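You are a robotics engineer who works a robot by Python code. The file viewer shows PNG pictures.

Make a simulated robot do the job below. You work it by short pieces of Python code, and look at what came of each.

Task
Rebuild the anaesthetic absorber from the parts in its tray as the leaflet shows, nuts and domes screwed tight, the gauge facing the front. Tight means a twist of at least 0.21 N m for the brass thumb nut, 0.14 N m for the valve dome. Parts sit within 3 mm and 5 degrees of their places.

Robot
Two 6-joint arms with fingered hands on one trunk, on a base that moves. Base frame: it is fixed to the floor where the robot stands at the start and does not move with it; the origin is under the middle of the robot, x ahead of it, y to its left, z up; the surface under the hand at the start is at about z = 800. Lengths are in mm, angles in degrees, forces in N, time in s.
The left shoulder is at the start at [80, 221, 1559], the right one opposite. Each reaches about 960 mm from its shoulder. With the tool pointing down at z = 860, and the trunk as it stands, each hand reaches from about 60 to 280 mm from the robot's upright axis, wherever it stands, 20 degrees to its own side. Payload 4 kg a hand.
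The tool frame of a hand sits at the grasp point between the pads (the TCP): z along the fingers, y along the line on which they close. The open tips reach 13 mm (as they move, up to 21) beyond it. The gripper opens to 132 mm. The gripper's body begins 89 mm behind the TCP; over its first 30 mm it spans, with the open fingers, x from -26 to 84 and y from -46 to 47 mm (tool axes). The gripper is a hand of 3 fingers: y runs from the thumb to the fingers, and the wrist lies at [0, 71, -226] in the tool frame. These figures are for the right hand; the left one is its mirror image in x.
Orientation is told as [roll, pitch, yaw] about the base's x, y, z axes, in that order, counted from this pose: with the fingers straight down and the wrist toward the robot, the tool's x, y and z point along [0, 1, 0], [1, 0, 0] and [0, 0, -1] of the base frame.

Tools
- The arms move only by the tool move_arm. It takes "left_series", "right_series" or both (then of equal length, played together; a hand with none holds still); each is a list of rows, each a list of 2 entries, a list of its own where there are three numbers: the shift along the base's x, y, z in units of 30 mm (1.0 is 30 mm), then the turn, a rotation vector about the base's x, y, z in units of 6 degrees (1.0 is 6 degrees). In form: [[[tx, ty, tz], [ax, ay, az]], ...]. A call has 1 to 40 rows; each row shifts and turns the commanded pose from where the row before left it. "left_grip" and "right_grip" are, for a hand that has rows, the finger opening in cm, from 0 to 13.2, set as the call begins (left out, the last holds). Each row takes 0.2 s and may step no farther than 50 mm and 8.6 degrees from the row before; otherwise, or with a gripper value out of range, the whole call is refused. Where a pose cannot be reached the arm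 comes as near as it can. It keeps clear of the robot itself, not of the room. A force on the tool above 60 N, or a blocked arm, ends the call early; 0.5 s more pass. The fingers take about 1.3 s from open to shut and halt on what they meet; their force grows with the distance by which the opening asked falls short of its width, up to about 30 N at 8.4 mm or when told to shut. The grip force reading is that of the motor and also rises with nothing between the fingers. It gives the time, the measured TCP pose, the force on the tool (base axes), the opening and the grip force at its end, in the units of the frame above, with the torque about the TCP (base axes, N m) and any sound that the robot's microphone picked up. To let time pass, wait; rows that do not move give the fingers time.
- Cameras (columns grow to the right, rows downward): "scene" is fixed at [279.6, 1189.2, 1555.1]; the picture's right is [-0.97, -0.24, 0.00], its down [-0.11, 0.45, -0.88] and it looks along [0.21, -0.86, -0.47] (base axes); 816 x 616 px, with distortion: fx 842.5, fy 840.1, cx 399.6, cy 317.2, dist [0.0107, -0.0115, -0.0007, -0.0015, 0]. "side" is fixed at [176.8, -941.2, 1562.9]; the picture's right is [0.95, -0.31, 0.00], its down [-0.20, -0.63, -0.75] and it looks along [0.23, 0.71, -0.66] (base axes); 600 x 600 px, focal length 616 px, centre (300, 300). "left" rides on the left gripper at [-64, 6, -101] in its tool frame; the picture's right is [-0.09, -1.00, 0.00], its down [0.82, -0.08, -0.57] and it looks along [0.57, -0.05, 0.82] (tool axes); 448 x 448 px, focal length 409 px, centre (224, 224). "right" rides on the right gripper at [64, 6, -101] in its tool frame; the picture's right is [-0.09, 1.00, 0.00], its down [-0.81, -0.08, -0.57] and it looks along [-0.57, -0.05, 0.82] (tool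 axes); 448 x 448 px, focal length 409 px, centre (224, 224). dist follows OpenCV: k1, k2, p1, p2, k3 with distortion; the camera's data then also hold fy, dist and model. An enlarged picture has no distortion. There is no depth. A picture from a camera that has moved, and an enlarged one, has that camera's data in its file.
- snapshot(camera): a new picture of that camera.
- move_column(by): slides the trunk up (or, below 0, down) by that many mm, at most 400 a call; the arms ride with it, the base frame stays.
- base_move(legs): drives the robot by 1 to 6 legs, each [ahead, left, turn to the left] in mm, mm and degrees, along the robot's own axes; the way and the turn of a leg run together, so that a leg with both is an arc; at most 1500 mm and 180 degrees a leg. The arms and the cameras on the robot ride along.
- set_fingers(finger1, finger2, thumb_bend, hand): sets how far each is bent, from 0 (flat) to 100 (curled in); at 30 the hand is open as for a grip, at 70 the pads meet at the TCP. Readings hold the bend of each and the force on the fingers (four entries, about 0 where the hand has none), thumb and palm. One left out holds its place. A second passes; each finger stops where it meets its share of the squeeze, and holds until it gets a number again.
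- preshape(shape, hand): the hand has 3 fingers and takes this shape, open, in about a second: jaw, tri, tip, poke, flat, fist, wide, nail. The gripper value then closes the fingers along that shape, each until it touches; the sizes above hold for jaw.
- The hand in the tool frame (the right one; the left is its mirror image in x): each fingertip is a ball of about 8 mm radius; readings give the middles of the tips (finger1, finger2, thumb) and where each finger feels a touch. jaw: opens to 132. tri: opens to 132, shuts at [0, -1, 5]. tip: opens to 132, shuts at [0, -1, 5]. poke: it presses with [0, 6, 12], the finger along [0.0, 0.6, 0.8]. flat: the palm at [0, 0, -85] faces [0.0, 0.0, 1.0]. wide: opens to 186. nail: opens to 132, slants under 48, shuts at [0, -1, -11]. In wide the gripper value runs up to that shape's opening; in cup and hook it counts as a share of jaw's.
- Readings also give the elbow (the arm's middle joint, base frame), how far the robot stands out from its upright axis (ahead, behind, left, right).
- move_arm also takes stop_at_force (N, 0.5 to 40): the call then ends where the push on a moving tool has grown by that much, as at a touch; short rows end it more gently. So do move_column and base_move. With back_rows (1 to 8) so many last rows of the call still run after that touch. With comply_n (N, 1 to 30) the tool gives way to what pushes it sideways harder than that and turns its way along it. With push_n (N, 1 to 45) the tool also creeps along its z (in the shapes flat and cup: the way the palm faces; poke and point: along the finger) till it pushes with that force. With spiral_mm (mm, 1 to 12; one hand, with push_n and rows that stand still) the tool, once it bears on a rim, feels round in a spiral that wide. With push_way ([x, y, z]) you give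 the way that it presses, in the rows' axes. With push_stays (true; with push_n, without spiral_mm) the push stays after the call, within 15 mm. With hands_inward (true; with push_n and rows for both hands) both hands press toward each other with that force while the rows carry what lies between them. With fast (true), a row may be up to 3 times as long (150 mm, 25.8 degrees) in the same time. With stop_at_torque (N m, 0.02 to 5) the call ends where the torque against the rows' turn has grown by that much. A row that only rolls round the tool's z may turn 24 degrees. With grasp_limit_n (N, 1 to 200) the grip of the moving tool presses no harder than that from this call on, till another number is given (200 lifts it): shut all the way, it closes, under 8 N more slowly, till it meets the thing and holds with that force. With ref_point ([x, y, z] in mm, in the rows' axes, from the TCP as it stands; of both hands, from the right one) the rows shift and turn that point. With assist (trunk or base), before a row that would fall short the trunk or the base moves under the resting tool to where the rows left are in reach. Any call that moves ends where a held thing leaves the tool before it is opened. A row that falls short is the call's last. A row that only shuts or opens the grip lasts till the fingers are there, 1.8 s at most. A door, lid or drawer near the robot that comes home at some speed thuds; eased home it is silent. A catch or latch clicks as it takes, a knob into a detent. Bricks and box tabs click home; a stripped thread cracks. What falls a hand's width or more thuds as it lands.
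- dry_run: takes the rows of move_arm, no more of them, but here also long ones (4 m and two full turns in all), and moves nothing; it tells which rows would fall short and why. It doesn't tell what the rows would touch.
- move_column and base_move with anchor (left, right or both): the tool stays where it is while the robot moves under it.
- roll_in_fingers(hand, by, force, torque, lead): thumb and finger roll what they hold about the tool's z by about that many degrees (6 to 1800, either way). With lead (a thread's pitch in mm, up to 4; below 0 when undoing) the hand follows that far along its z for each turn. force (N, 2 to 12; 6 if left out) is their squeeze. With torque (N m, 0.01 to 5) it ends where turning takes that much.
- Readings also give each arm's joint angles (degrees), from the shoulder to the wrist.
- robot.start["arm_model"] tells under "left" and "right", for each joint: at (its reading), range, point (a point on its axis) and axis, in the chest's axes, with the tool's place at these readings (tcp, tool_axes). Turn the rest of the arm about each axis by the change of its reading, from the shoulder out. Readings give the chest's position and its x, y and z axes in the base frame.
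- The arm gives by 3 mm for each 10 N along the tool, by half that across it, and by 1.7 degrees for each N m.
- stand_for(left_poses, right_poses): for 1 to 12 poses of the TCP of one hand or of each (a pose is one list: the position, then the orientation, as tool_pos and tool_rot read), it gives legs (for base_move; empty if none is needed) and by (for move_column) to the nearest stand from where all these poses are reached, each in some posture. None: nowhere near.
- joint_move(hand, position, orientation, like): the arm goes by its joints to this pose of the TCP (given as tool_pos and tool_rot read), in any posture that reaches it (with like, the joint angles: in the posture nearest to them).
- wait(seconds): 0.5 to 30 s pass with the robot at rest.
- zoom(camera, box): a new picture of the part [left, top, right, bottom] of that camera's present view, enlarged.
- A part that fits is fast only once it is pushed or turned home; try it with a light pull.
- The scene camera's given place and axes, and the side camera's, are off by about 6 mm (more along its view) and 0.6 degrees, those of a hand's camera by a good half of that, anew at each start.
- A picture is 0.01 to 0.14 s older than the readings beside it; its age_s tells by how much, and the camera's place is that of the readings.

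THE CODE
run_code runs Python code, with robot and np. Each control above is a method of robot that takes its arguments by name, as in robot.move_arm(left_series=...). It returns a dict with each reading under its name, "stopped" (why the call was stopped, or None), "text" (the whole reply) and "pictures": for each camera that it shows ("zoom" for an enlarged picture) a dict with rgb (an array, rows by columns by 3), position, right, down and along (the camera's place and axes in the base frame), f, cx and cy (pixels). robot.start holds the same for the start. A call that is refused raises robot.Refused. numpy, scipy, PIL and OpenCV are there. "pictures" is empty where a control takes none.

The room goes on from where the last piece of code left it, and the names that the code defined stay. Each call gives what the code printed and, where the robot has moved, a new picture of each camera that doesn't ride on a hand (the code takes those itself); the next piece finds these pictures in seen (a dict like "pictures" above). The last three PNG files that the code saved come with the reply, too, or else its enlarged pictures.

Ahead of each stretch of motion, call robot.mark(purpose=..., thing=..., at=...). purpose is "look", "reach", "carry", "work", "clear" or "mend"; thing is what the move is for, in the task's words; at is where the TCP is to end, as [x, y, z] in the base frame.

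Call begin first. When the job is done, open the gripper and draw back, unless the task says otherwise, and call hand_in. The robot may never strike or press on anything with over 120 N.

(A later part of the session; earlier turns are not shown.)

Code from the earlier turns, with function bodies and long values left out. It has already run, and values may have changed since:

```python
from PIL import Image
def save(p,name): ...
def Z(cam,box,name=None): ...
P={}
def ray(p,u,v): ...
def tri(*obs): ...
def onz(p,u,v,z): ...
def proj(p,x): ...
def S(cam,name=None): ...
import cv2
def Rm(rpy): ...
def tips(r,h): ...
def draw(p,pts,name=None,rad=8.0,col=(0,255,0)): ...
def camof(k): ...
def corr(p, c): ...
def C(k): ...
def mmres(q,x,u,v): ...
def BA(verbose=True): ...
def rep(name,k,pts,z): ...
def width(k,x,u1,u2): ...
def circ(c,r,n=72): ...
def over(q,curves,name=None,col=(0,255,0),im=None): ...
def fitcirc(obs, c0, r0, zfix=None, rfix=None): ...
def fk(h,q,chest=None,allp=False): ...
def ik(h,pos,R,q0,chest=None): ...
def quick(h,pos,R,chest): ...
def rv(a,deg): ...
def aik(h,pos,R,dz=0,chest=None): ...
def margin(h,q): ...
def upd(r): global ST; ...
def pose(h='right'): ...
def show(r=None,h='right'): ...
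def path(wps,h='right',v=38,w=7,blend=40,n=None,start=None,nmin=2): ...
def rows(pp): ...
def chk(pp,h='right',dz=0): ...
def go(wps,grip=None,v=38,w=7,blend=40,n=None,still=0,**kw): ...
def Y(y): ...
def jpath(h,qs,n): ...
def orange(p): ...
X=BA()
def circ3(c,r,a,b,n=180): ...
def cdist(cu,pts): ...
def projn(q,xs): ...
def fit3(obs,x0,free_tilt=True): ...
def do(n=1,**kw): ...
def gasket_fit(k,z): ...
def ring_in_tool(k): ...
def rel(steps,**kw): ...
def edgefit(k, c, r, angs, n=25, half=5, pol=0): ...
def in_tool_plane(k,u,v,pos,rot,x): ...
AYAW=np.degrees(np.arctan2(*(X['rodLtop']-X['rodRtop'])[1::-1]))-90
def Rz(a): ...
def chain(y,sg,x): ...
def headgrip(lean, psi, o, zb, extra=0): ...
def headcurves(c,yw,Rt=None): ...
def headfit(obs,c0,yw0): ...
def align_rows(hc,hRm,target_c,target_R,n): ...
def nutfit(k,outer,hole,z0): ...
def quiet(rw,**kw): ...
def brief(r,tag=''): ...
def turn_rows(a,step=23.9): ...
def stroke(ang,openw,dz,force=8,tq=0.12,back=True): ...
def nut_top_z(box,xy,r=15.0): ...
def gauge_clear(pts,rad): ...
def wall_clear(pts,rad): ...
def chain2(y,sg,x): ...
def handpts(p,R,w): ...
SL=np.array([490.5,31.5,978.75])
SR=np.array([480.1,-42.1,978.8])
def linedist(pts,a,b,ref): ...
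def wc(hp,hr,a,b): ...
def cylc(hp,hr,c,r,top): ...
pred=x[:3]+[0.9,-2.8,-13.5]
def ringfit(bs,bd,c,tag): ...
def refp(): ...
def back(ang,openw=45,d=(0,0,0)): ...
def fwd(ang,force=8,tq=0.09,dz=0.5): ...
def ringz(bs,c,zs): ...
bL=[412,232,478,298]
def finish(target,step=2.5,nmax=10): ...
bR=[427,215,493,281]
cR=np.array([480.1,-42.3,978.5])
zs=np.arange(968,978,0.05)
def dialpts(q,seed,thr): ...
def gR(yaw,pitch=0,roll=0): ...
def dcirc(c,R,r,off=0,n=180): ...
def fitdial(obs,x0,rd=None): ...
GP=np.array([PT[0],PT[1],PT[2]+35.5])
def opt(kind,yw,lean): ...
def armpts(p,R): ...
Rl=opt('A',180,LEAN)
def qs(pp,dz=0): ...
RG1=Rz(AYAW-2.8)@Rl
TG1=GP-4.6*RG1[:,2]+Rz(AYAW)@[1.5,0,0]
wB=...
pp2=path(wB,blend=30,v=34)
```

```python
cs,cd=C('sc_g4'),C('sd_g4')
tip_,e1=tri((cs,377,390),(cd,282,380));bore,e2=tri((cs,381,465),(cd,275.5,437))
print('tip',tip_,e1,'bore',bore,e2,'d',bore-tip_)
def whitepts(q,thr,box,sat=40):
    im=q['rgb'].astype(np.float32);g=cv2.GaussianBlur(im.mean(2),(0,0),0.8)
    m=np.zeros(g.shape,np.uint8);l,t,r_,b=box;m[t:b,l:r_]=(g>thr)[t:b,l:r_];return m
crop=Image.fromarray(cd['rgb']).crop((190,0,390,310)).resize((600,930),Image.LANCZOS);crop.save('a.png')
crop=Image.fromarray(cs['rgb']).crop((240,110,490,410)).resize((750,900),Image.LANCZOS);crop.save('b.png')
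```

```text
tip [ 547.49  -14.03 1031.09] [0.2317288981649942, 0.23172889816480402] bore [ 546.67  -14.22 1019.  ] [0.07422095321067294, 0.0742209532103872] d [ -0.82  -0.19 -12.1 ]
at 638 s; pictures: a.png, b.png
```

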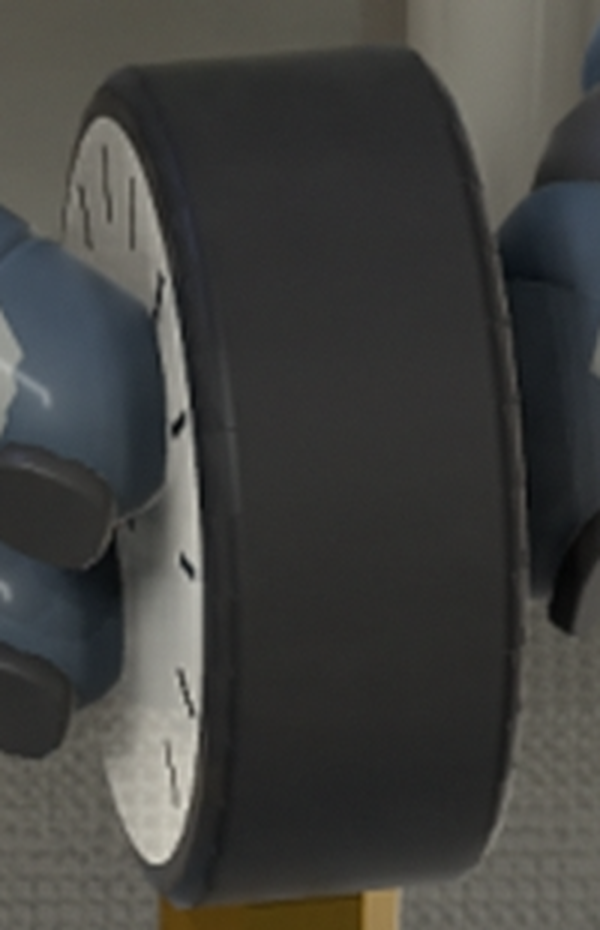

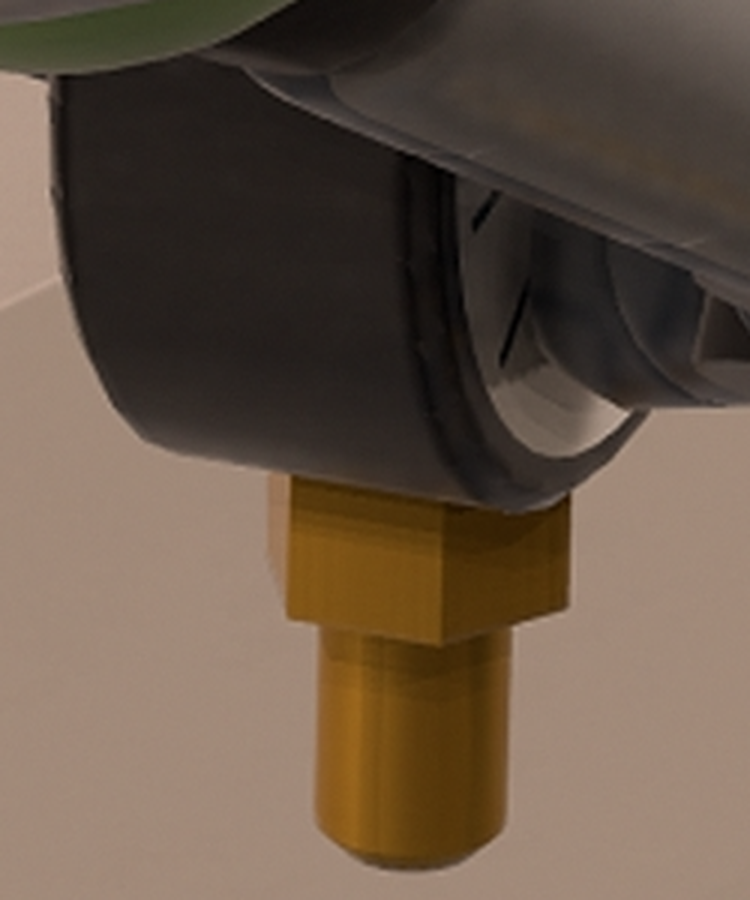

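```python
pd=np.array([(104,116),(80,145),(64,235),(130,152),(153,220),(176,325),(193,450),(203,580),(202,720),(190,820),(160,865),(130,838),(106,765)])/3+[190,0]
ps=np.array([(456,180),(462,270),(478,355),(503,420),(530,448),(560,459),(595,446),(628,412)])/3+[240,110]
for rd in (None,22.85):
    xg,e=fitdial([(cs,ps),(cd,pd)],np.r_[537,-13,1078,-8,0.01,22.8],rd=rd);print(xg,e)
Rg=gR(xg[3],xg[4]);gc=xg[:3]+Rg@[10.3,0,0];print('centre',gc,'stem dir',(tip_-gc),np.linalg.norm(tip_-gc))
print('in gauge frame',Rz(xg[3]).T@(tip_-gc))
for q,n in ((cs,'a.png'),(cd,'b.png')):
    over(q,[dcirc(xg[:3],Rg,22.85),dcirc(xg[:3],Rg,26,2),dcirc(xg[:3],Rg,26,18.6),circ(tip_,3.75),circ(tip_+[0,0,1],4.75),circ(bore,10.5),circ(bore,7)],n)
q=C('R_g4');over(q,[dcirc(xg[:3],Rg,26,2),dcirc(xg[:3],Rg,26,18.6)],'c.png')
print('seat line yaw',np.degrees(np.arctan2(*(X['rodLtop']-X['rodRtop'])[[1,0]]))-90)
```

```text
[ 536.52  -12.44 1077.42   -8.59   -1.3    23.05] 0.10341314456675964
[ 536.59  -12.24 1077.28   -8.44   -1.18   22.  ] 0.1230334551062223
centre [ 546.77  -13.75 1077.49] stem dir [  0.72  -0.28 -46.4 ] 46.40382695501577
in gauge frame [  0.75  -0.17 -46.4 ]
seat line yaw -7.650743729593842
at 638 s; pictures: a.png, b.png, c.png
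```

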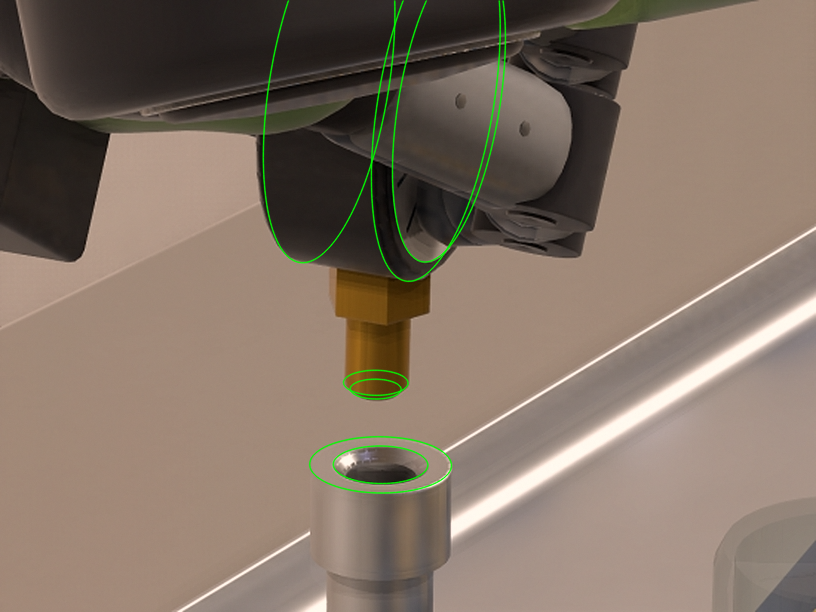

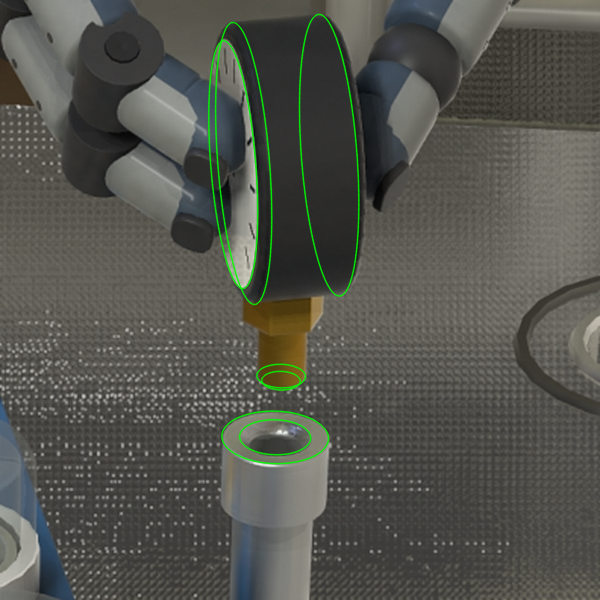

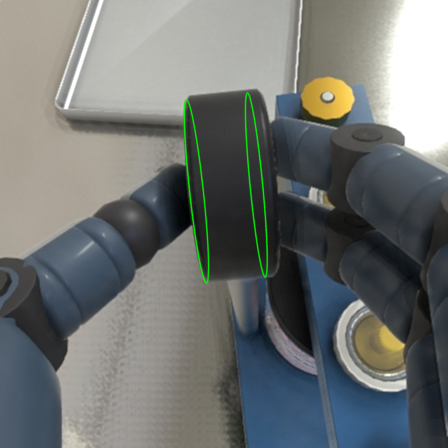

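```python
r=rel([(0,-0.1,-4.5,0.05,0.6,0.45),(0,-0.1,-4.5,0.05,0.5,0.4)]+[(0,0,-2)]*9,stop_at_force=6)
P['sc_g5']=Z('scene',[381,205,457,262],'a.png')
P['sd_g5']=Z('side',[302,123,368,189],'b.png')
```

```text
t 640.5 stop: None | pos [548.6, -10.7, 1054.2] rot [58.2, -0.9, 170.4] F [0.4, 1.1, 3.0] T [-0.02, 0.03, 0.02] w 16.0 gf 18.1 ff [8.3, 9.5, 0.0, 0.0, 17.8, 0.0] tips [[11.7, 15.3, 5.4], [-12.1, 16.9, 5.0], [-0.3, -15.1, 4.6]] q [-43.5, 36.9, 0.0, 49.3, -64.8, -96.3, -151.7] chest [2.4, 2.0, 1512.4]
    ["right joints allow a turn about the tool's z of: [30.0, -20.0]", 'heard: snap']
at 641 s; pictures: scene, side, a.png, b.png
```

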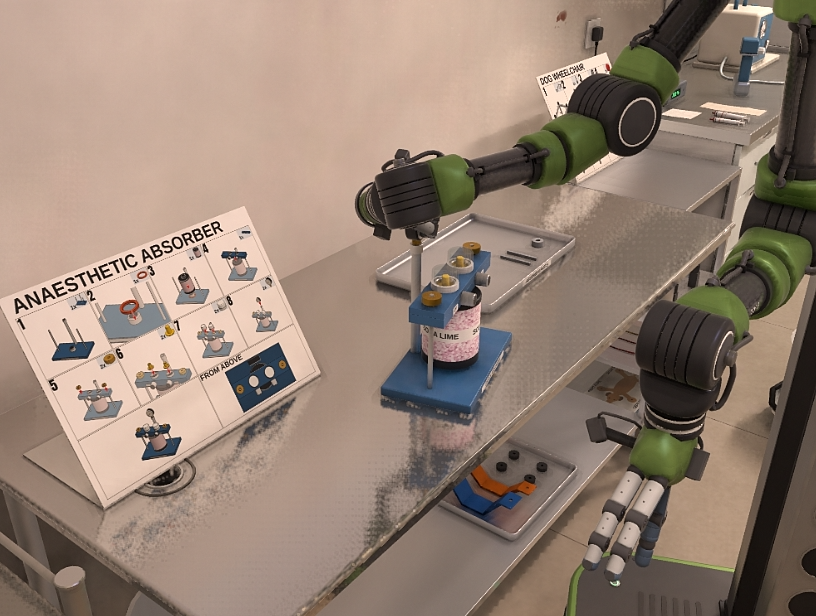

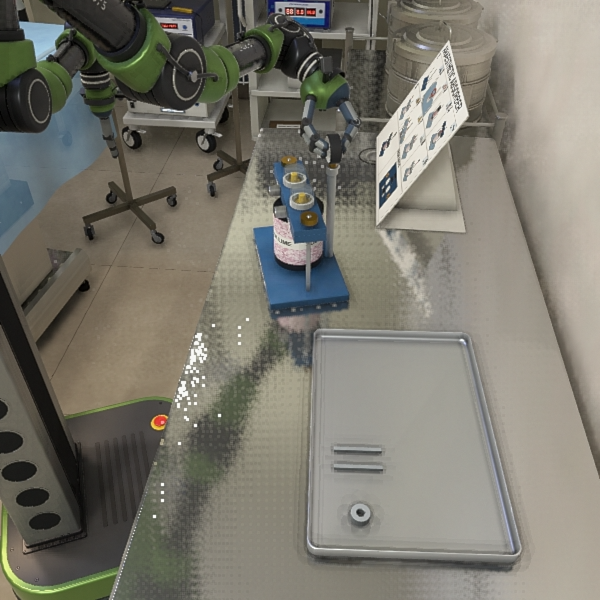

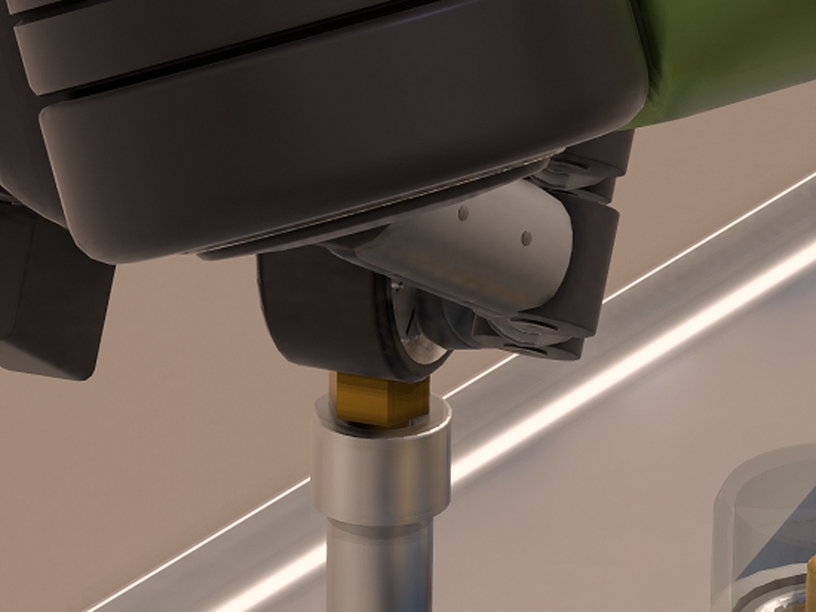

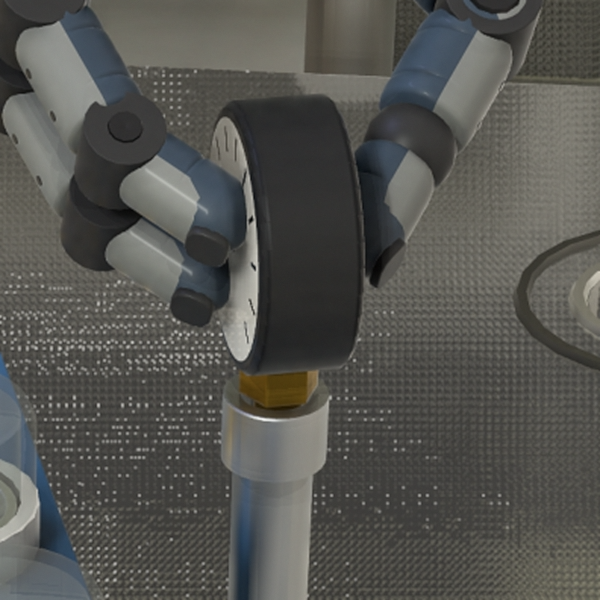

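```python
robot.mark(purpose='work',thing='gauge',at=[548.6,-10.7,1053])
r=quiet([(0,0,-0.8)]*2+[(0,0,0)]*2,stop_at_force=8);brief(r,'press');print(r.get('right_mean force'))
P['sc_g6']=Z('scene',[395,222,441,257],'a.png')
for d in ((1.3,1.3),(0.6,),(0.5,),(0.5,)):
    r=quiet([(0,0,a) for a in d]+[(0,0,0)]*3);brief(r,'pull');m=r.get('right_mean force');print(m)
    if m is not None and m[2]<-2.6: break
P['sc_g7']=Z('scene',[395,222,441,257],'b.png')
```

```text
press t 641.5 None [548.6, -10.2, 1053.5] [58.2, -1.0, 170.4] F [-2.9, -1.6, 4.9] T [-0.03, 0.02, 0.02] w 16.0 ff [8.8, 9.7, 17.2] []
[-1.13, -0.63, 4.84]
pull t 642.6 None [548.4, -10.2, 1053.8] [58.2, -0.9, 170.4] F [-2.2, 0.2, 0.1] T [0.02, 0.02, 0.02] w 15.8 ff [9.2, 9.5, 16.7] []
[-1.81, -0.18, 0.11]
pull t 643.5 None [548.4, -10.2, 1053.9] [58.2, -0.9, 170.4] F [-2.0, 0.8, -1.2] T [0.01, 0.0, 0.0] w 15.8 ff [9.3, 9.6, 16.7] []
[-2.35, 0.74, -0.95]
pull t 644.4 None [548.1, -10.4, 1055.3] [58.0, -0.8, 170.4] F [-2.4, 1.3, -5.1] T [0.04, -0.04, -0.03] w 15.9 ff [9.1, 9.5, 16.3] []
[-2.11, 1.47, -4.29]
at 644 s; pictures: scene, side, a.png, b.png
```

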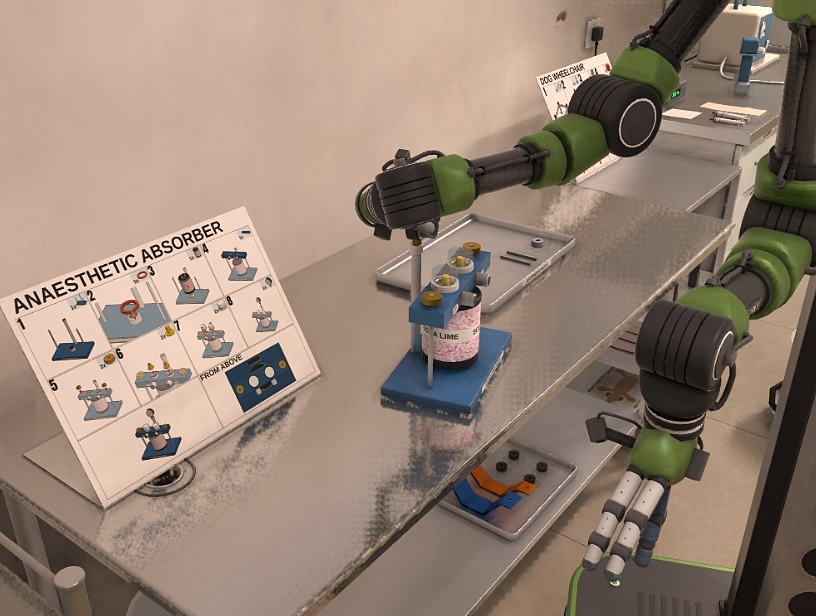

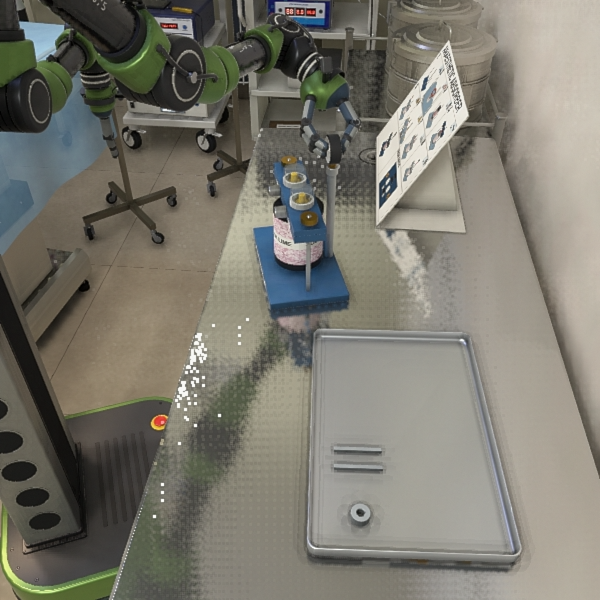

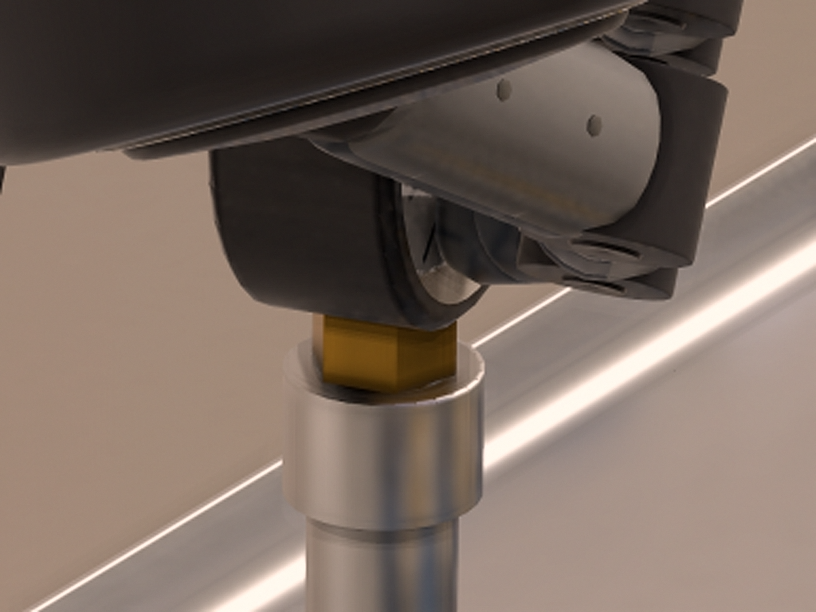

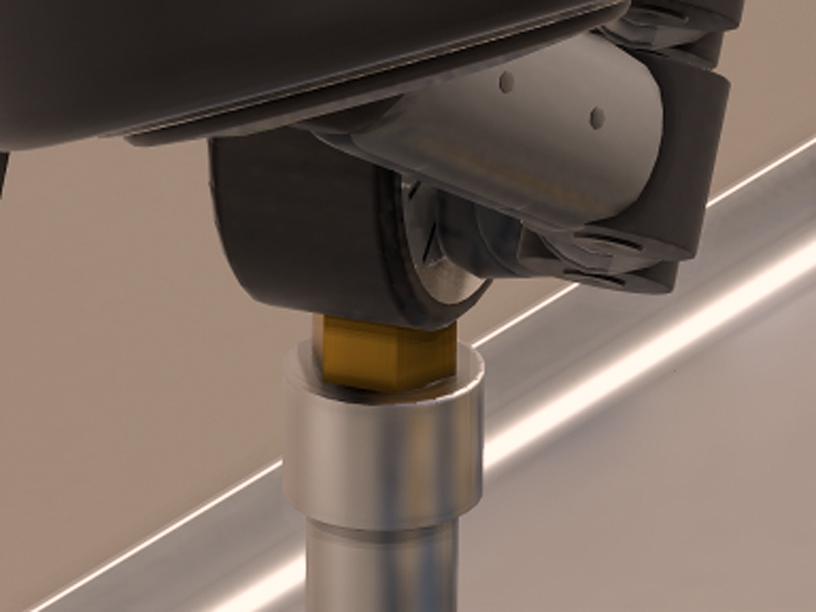

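```python
P['sd_g8']=Z('side',[302,123,368,189]);P['sc_g8']=Z('scene',[381,205,457,262])
cs,cd=C('sc_g8'),C('sd_g8')
Rg=gR(AYAW);gc=np.array([bore[0],bore[1],bore[2]+34.2]);gd=gc+Rg@[-10.3,0,0]
im=over(cd,[dcirc(gd,Rg,23),dcirc(gd,Rg,26,2),dcirc(gd,Rg,26,19)])
Image.fromarray(im).crop((190,80,390,400)).resize((600,960),Image.LANCZOS).save('a.png')
im=over(cs,[dcirc(gd,Rg,23),dcirc(gd,Rg,26,2),dcirc(gd,Rg,26,19)])
Image.fromarray(im).crop((240,220,490,470)).resize((750,750),Image.LANCZOS).save('b.png')
p,R=pose()
wC=[(p-R[:,2]*60+[0,0,8],R),([470,20,1150],Rz(-20)@opt('A',180,-48)),([370,-150,1110],Rz(-35)@opt('A',180,-25))]
pp=path(wC,blend=30);chk(pp)
print(robot.dry_run(right_series=rows(pp))['text'])
for a,b in zip(*pp):
    Rr=b.as_matrix();hp,hr=handpts(a,Rr,45);g=(hp-gc)@Rg
    c=np.hypot(np.maximum(0,np.abs(g[:,0])-10.5),np.maximum(0,np.hypot(g[:,1],g[:,2])-26))-hr
    print(a.round(),armpts(a,Rr).round(),round(c.min()),round(cylc(hp,hr,SR,21,1001.5)),round(cylc(hp,hr,SL,21,1001.5)))
```

```text
n 12 margins [19, 18, 17, 13, 6, 1, -2, -3, -4, -4, -3, -2, -2] max joint step 14.0 end q [ -32.93    1.1     0.    125.58  -53.89 -117.61 -151.69]
right hand would fall short: row 6, 7, 8, 9, 10 (row 6: joint 5 at its end (1 is at the shoulder); short by 22.0 mm and 4.0 degrees; the last pose is in reach with the trunk moved by 50.0 mm; with assist the robot looks for a place from which the rows are in reach)
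right fingertips at the last pose, as now bent (base frame): [[350.0, -152.0, 1110.0], [362.0, -134.0, 1100.0], [382.0, -160.0, 1106.0]]
[ 548.  -10. 1055.] [ 512.  190. 1176.] 10 45 39
[ 550.   -1. 1062.] [ 513.  199. 1183.] 10 55 43
[ 553.   19. 1078.] [ 517.  219. 1199.] 13 79 57
[ 542.   35. 1104.] [ 510.  234. 1229.] 30 105 81
[ 512.   30. 1123.] [ 491.  222. 1260.] 39 117 101
[ 482.   21. 1141.] [ 470.  207. 1288.] 58 132 119
[ 457.   -2. 1145.] [ 450.  173. 1304.] 72 131 129
[ 439.  -32. 1138.] [ 435.  133. 1308.] 83 124 133
[ 421.  -63. 1131.] [ 418.   91. 1311.] 100 120 144
[ 404.  -93. 1123.] [ 401.   49. 1313.] 123 126 161
[ 386. -123. 1116.] [ 383.    7. 1314.] 150 141 183
[ 374. -143. 1112.] [ 371.  -21. 1315.] 170 153 199
[ 370. -150. 1110.] [ 367.  -31. 1315.] 178 157 205
at 644 s; pictures: scene, side, a.png, b.png
```

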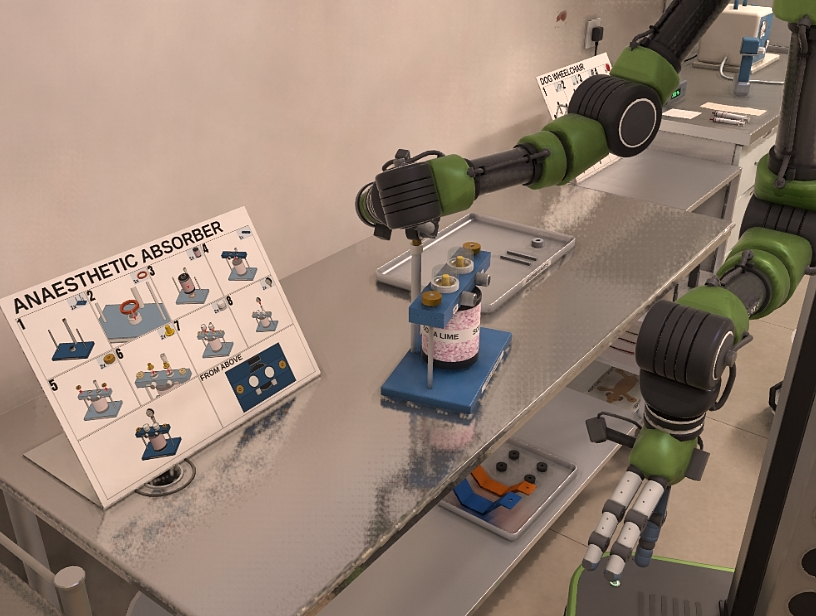

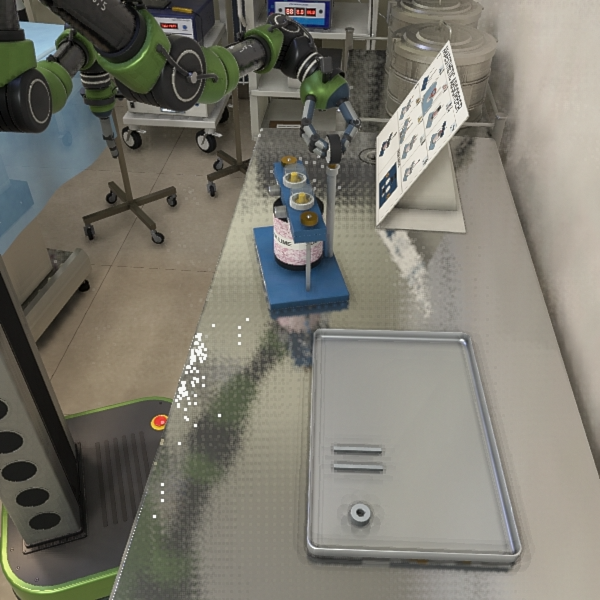

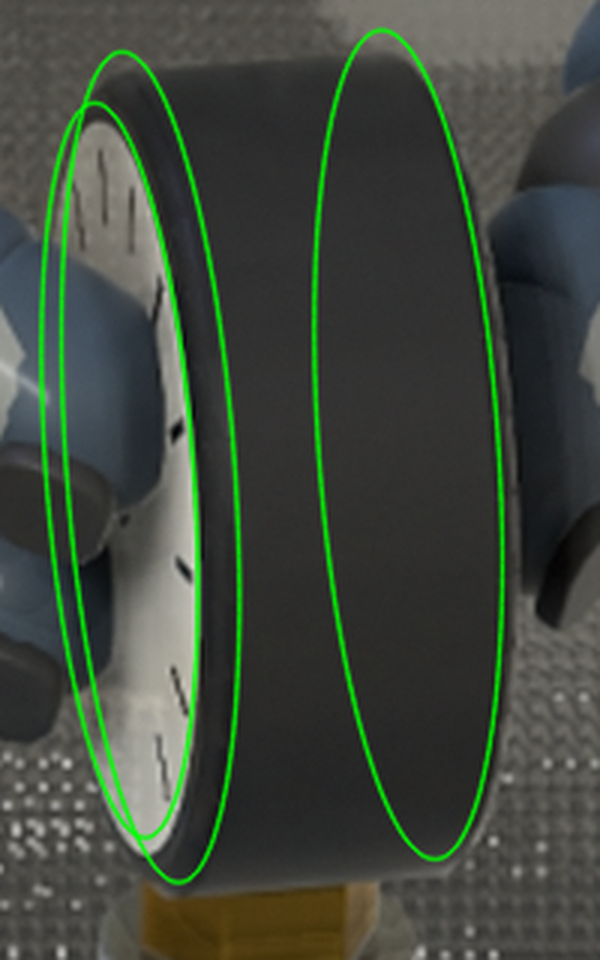

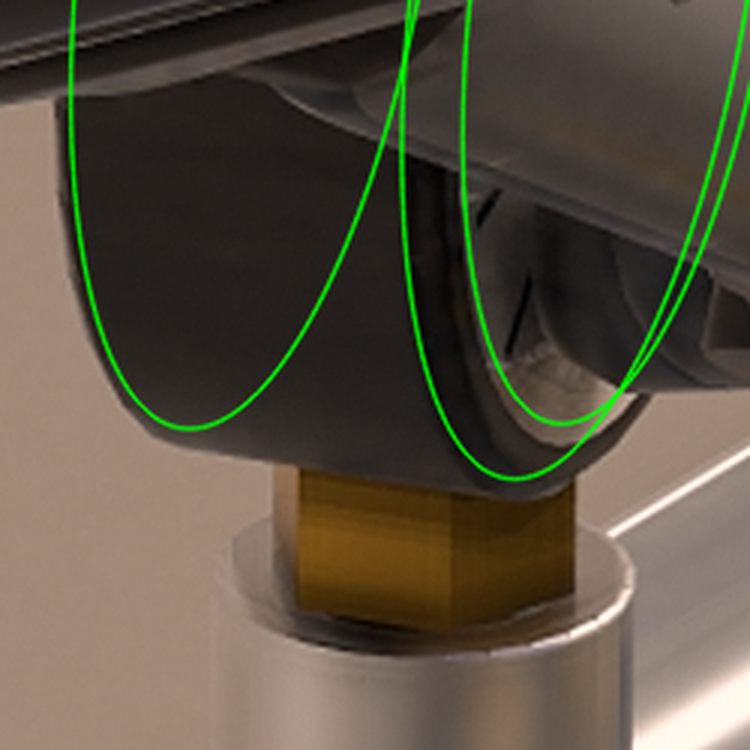

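```python
p,R=pose()
for end,Re in (([390,-30,1085],Rz(-18)@opt('A',180,-55)),([380,-80,1075],Rz(-20)@opt('A',180,-50)),([380,-120,1060],Rz(-22)@opt('A',180,-45))):
    wC=[(p-R[:,2]*62+[0,0,4],R),([470,35,1092],Rz(-12)@opt('A',180,-57)),(end,Re)]
    pp=path(wC,blend=22);chk(pp)
    cl=[]
    for a,b in zip(*pp):
        Rr=b.as_matrix();hp,hr=handpts(a,Rr,50);g=(hp-gc)@Rg
        c=np.hypot(np.maximum(0,np.abs(g[:,0])-10.5),np.maximum(0,np.hypot(g[:,1],g[:,2])-26))-hr
        cl.append((round(c.min()),round(min(cylc(hp,hr,SR,21,1001.5),cylc(hp,hr,SL,21,1001.5)))))
    print(cl)
    print(robot.dry_run(right_series=rows(pp))['text'])
```

```text
n 9 margins [19, 18, 17, 14, 10, 6, 2, 0, -2, -2] max joint step 10.8 end q [ -52.03   17.16    0.     86.92  -67.55 -117.83 -158.58]
[(13, 38), (12, 42), (15, 54), (25, 69), (19, 69), (35, 75), (48, 78), (60, 76), (72, 79), (77, 81)]
right hand would fall short: row 8, 9 (row 8: joint 5 at its end (1 is at the shoulder); short by 23.0 mm and 2.0 degrees; the last pose is in reach with the trunk moved by 50.0 mm; with assist the robot looks for a place from which the rows are in reach)
right fingertips at the last pose, as now bent (base frame): [[372.0, -36.0, 1091.0], [376.0, -23.0, 1072.0], [404.0, -38.0, 1082.0]]
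n 10 margins [19, 18, 17, 14, 9, 5, 3, 1, 0, 0, -1] max joint step 10.9 end q [ -47.85    9.5     0.     98.33  -65.13 -116.01 -158.36]
[(13, 38), (12, 42), (16, 55), (25, 69), (20, 69), (35, 75), (41, 75), (50, 70), (68, 74), (84, 83), (91, 87)]
right hand would fall short: row 9 (row 9: joint 5 at its end (1 is at the shoulder); short by 12.0 mm and 1.0 degrees; the last pose is in reach with the trunk moved by 50.0 mm; with assist the robot looks for a place from which the rows are in reach)
right fingertips at the last pose, as now bent (base frame): [[362.0, -86.0, 1080.0], [367.0, -71.0, 1062.0], [394.0, -88.0, 1072.0]]
n 11 margins [19, 18, 17, 14, 9, 5, 4, 3, 2, 2, 2, 2] max joint step 10.9 end q [ -42.68    4.13    0.    104.94  -61.36 -112.4  -156.26]
[(13, 38), (12, 42), (16, 55), (25, 69), (20, 69), (34, 74), (35, 72), (39, 65), (56, 64), (81, 79), (100, 90), (107, 95)]
every row is in reach
right fingertips at the last pose, as now bent (base frame): [[361.0, -125.0, 1064.0], [368.0, -110.0, 1047.0], [393.0, -128.0, 1056.0]]
at 644 s; pictures: scene, side
```

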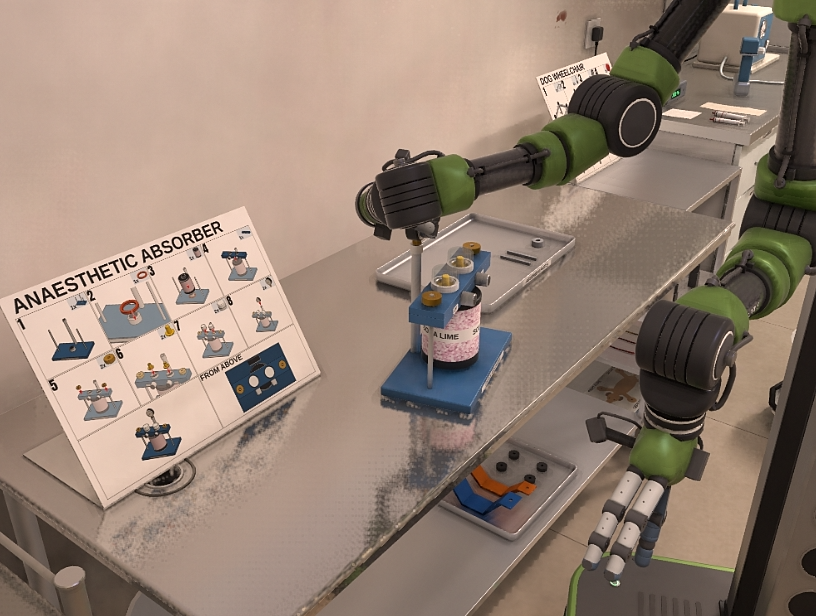

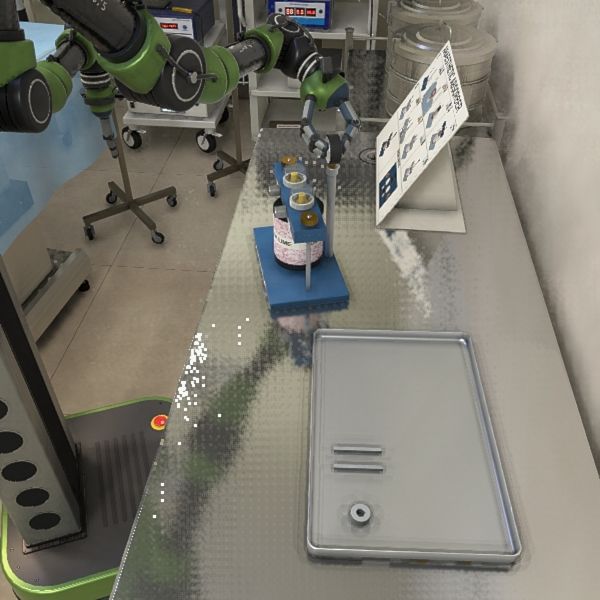

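```python
p,R=pose()
wC=[(p-R[:,2]*66+[0,0,3],R),([465,35,1092],Rz(-8)@opt('A',180,-55)),([365,-130,1065],Rz(-15)@opt('A',180,-42))]
pp=path(wC,blend=22);chk(pp)
cl=[]
for a,b in zip(*pp):
    Rr=b.as_matrix();hp,hr=handpts(a,Rr,50);g=(hp-gc)@Rg
    c=np.hypot(np.maximum(0,np.abs(g[:,0])-10.5),np.maximum(0,np.hypot(g[:,1],g[:,2])-26))-hr
    cl.append((round(c.min()),round(min(cylc(hp,hr,SR,21,1001.5),cylc(hp,hr,SL,21,1001.5)))))
print(cl)
txt=robot.dry_run(right_series=rows(pp))['text'];print(txt)
if 'every row is in reach' in txt and min(min(c) for c in cl)>=10:
    robot.mark(purpose='clear',thing='gauge',at=[365,-130,1065])
    r=quiet([(0,0,-0.8),(0,0,0),(0,0,0)],grip=50);brief(r,'open')
    r=go(wC,blend=22,still=1)
    P['sc_f1']=Z('scene',[360,190,540,325],'a.png')
    P['sd_f1']=Z('side',[245,125,375,255],'b.png')
    P['sc_f2']=Z('scene',[340,200,560,420],'c.png')
```

```text
n 12 margins [19, 18, 17, 15, 11, 8, 6, 5, 5, 5, 5, 5, 6] max joint step 13.8 end q [ -44.45   -1.58    0.    113.72  -59.15 -108.79 -158.95]
[(13, 38), (12, 41), (15, 54), (30, 70), (22, 70), (32, 74), (42, 75), (46, 70), (55, 67), (74, 74), (100, 91), (119, 103), (126, 108)]
every row is in reach
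right fingertips at the last pose, as now bent (base frame): [[347.0, -138.0, 1069.0], [352.0, -121.0, 1053.0], [380.0, -137.0, 1061.0]]
open t 647.0 None [549.3, -11.3, 1054.2] [58.1, -0.9, 170.4] F [-0.2, 0.2, -0.4] T [0.01, 0.02, -0.05] w 50.1 ff [0.0, 0.1, 0.0] []
t 649.9 stop: None | pos [365.2, -129.9, 1063.4] rot [42.0, -0.1, 165.1] F [0.3, -0.6, 0.0] T [-0.02, -0.01, 0.01] w 50.1 gf 0.1 ff [0.1, 0.0, 0.0, 0.0, 0.0, 0.0] tips [[12.6, 33.1, 4.6], [-11.8, 32.5, 4.5], [-0.3, -34.3, 4.0]] q [-45.0, -1.4, 0.0, 113.9, -59.3, -109.3, -159.1] chest [1.4, 1.1, 1513.5]
    ["right joints allow a turn about the tool's z of: [20.0, -10.0]"]
at 650 s; pictures: scene, side, a.png, b.png, c.png
```

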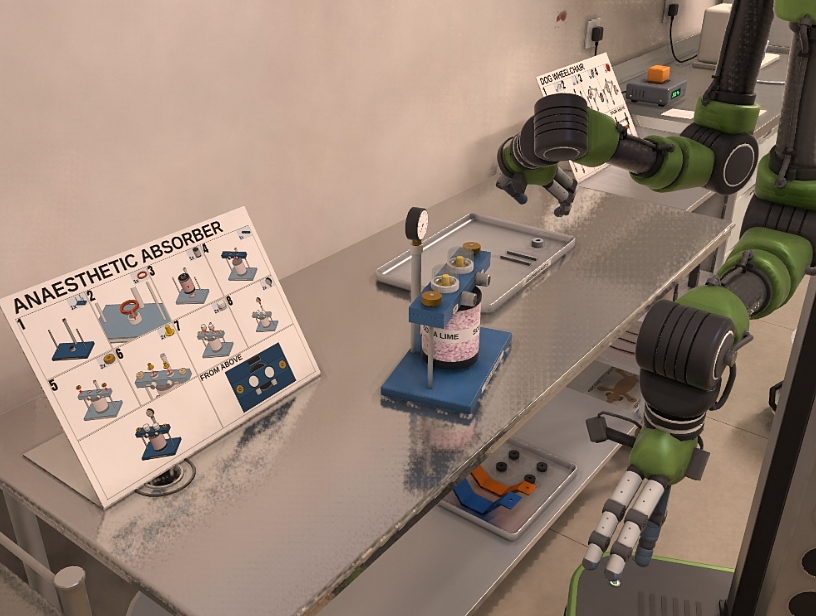

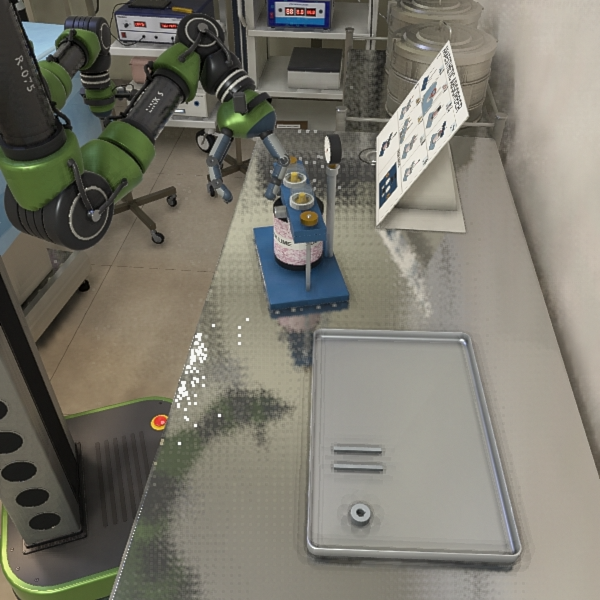

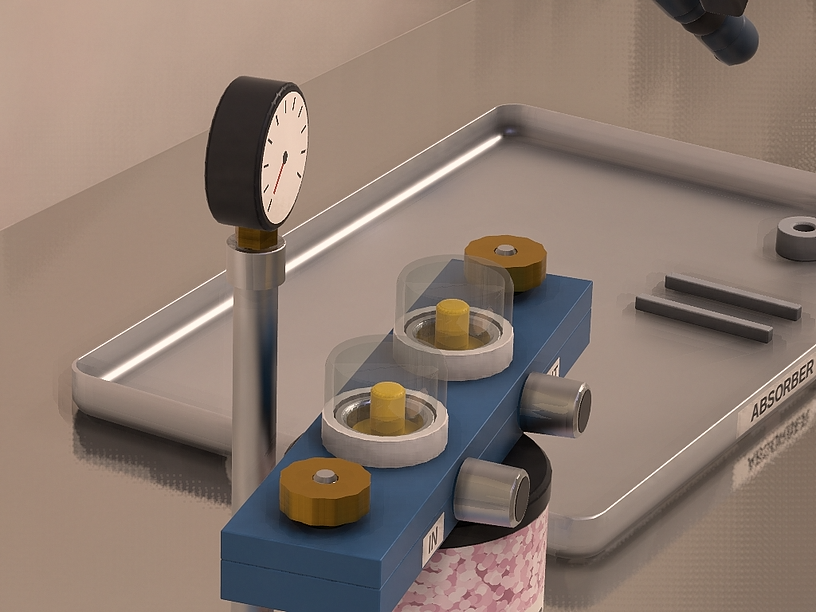

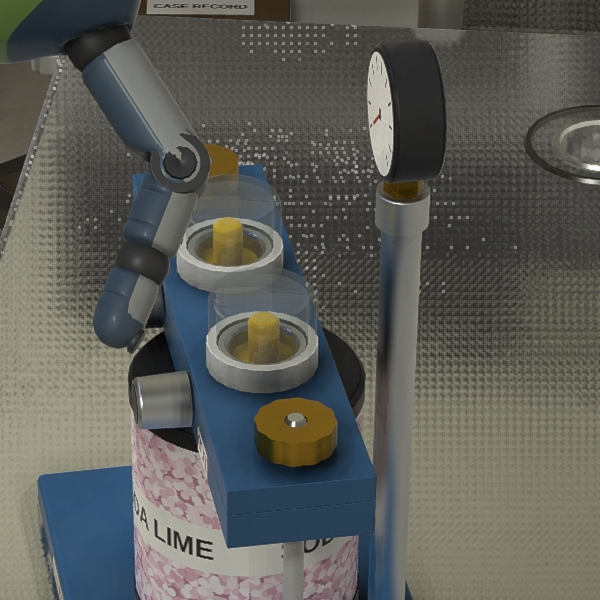

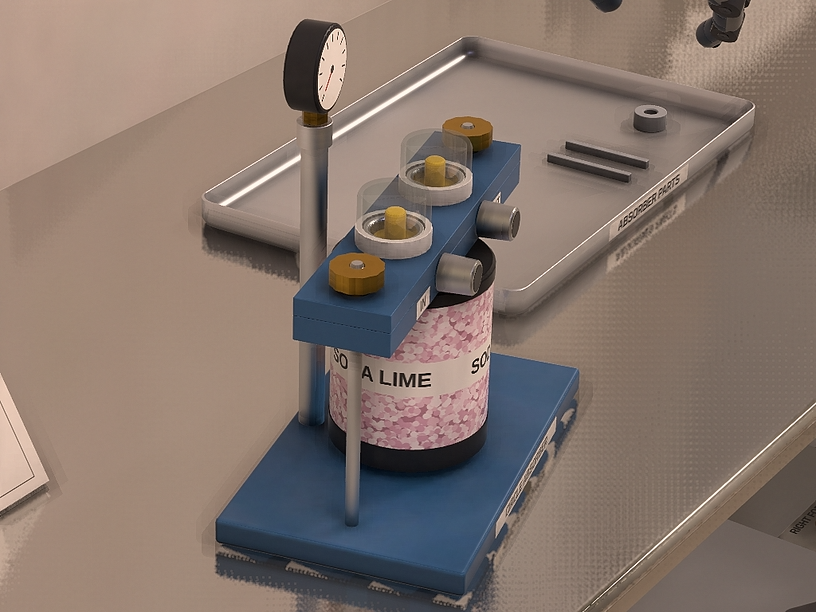

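```python
P['sc_f3']=Z('scene',[385,202,449,250]);P['sd_f3']=Z('side',[305,125,361,181])
cs,cd=C('sc_f3'),C('sd_f3')
gd0=gc+Rg@[-10.3,0,-1]
sd_=lambda q:tuple(int(a) for a in proj(q,gd0+[0,0,9]))
ps=dialpts(cs,sd_(cs),175);pd=dialpts(cd,sd_(cd),140)
xg,e=fitdial([(cs,ps),(cd,pd)],np.r_[gd0,-7,0.01,22.8]);print('dial',xg,e,'front yaw',AYAW)
for q,n in ((cs,'a.png'),(cd,'b.png')): over(q,[dcirc(xg[:3],gR(xg[3],xg[4]),xg[5])],n)
print('rings',ringz(bL,pred,zs),ringz(bR,cR,zs))
P['sc_f4']=Z('scene',[115,395,205,470],'c.png')
```

```text
dial [ 536.54  -13.14 1051.93   -7.9     0.06   22.87] 0.06694224261883962 front yaw -7.650743729593842
rings 969.85 969.7
at 650 s; pictures: a.png, b.png, c.png
```

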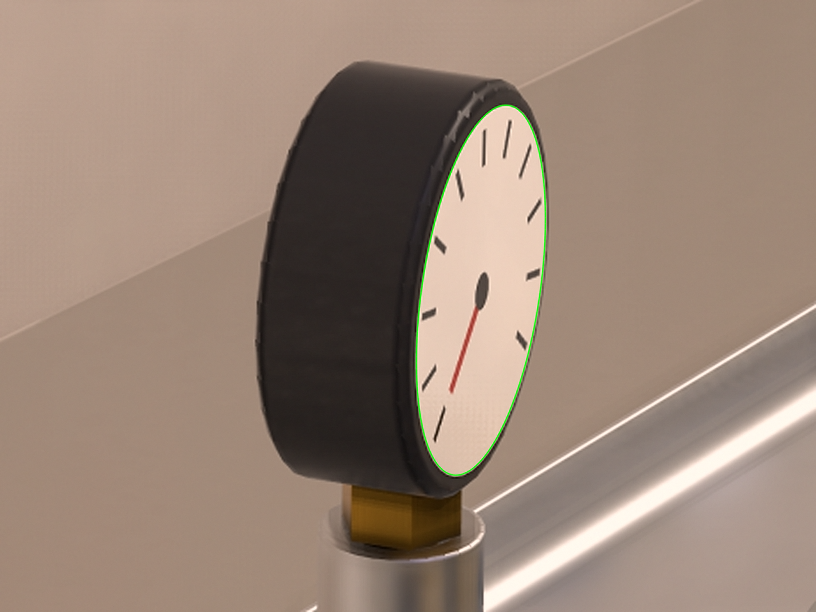

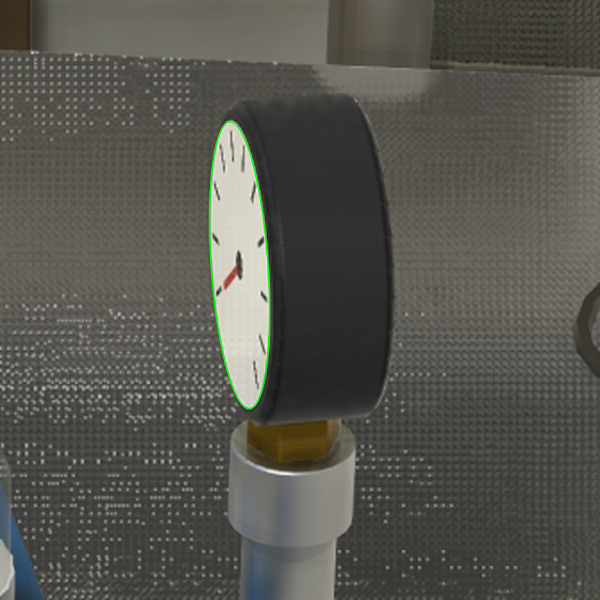

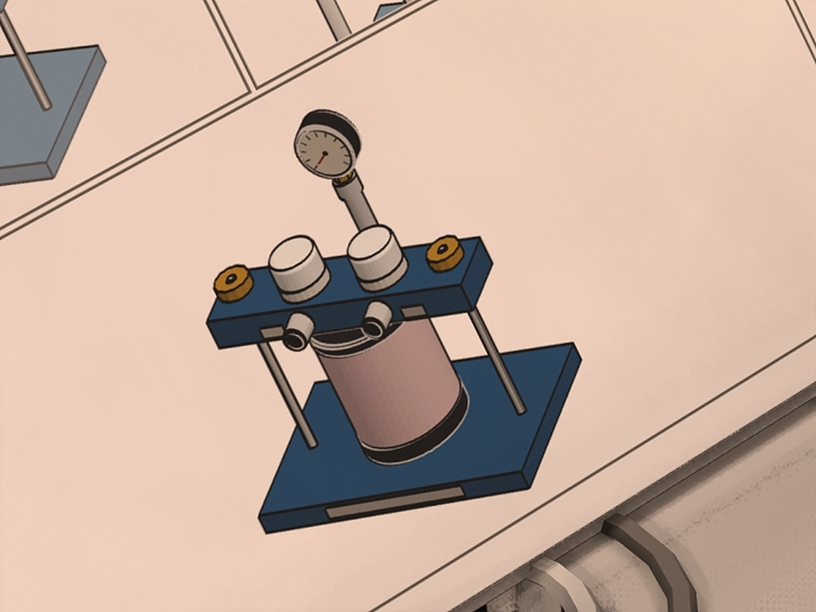

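Request:
hand_in()

```text
Handed in.
```

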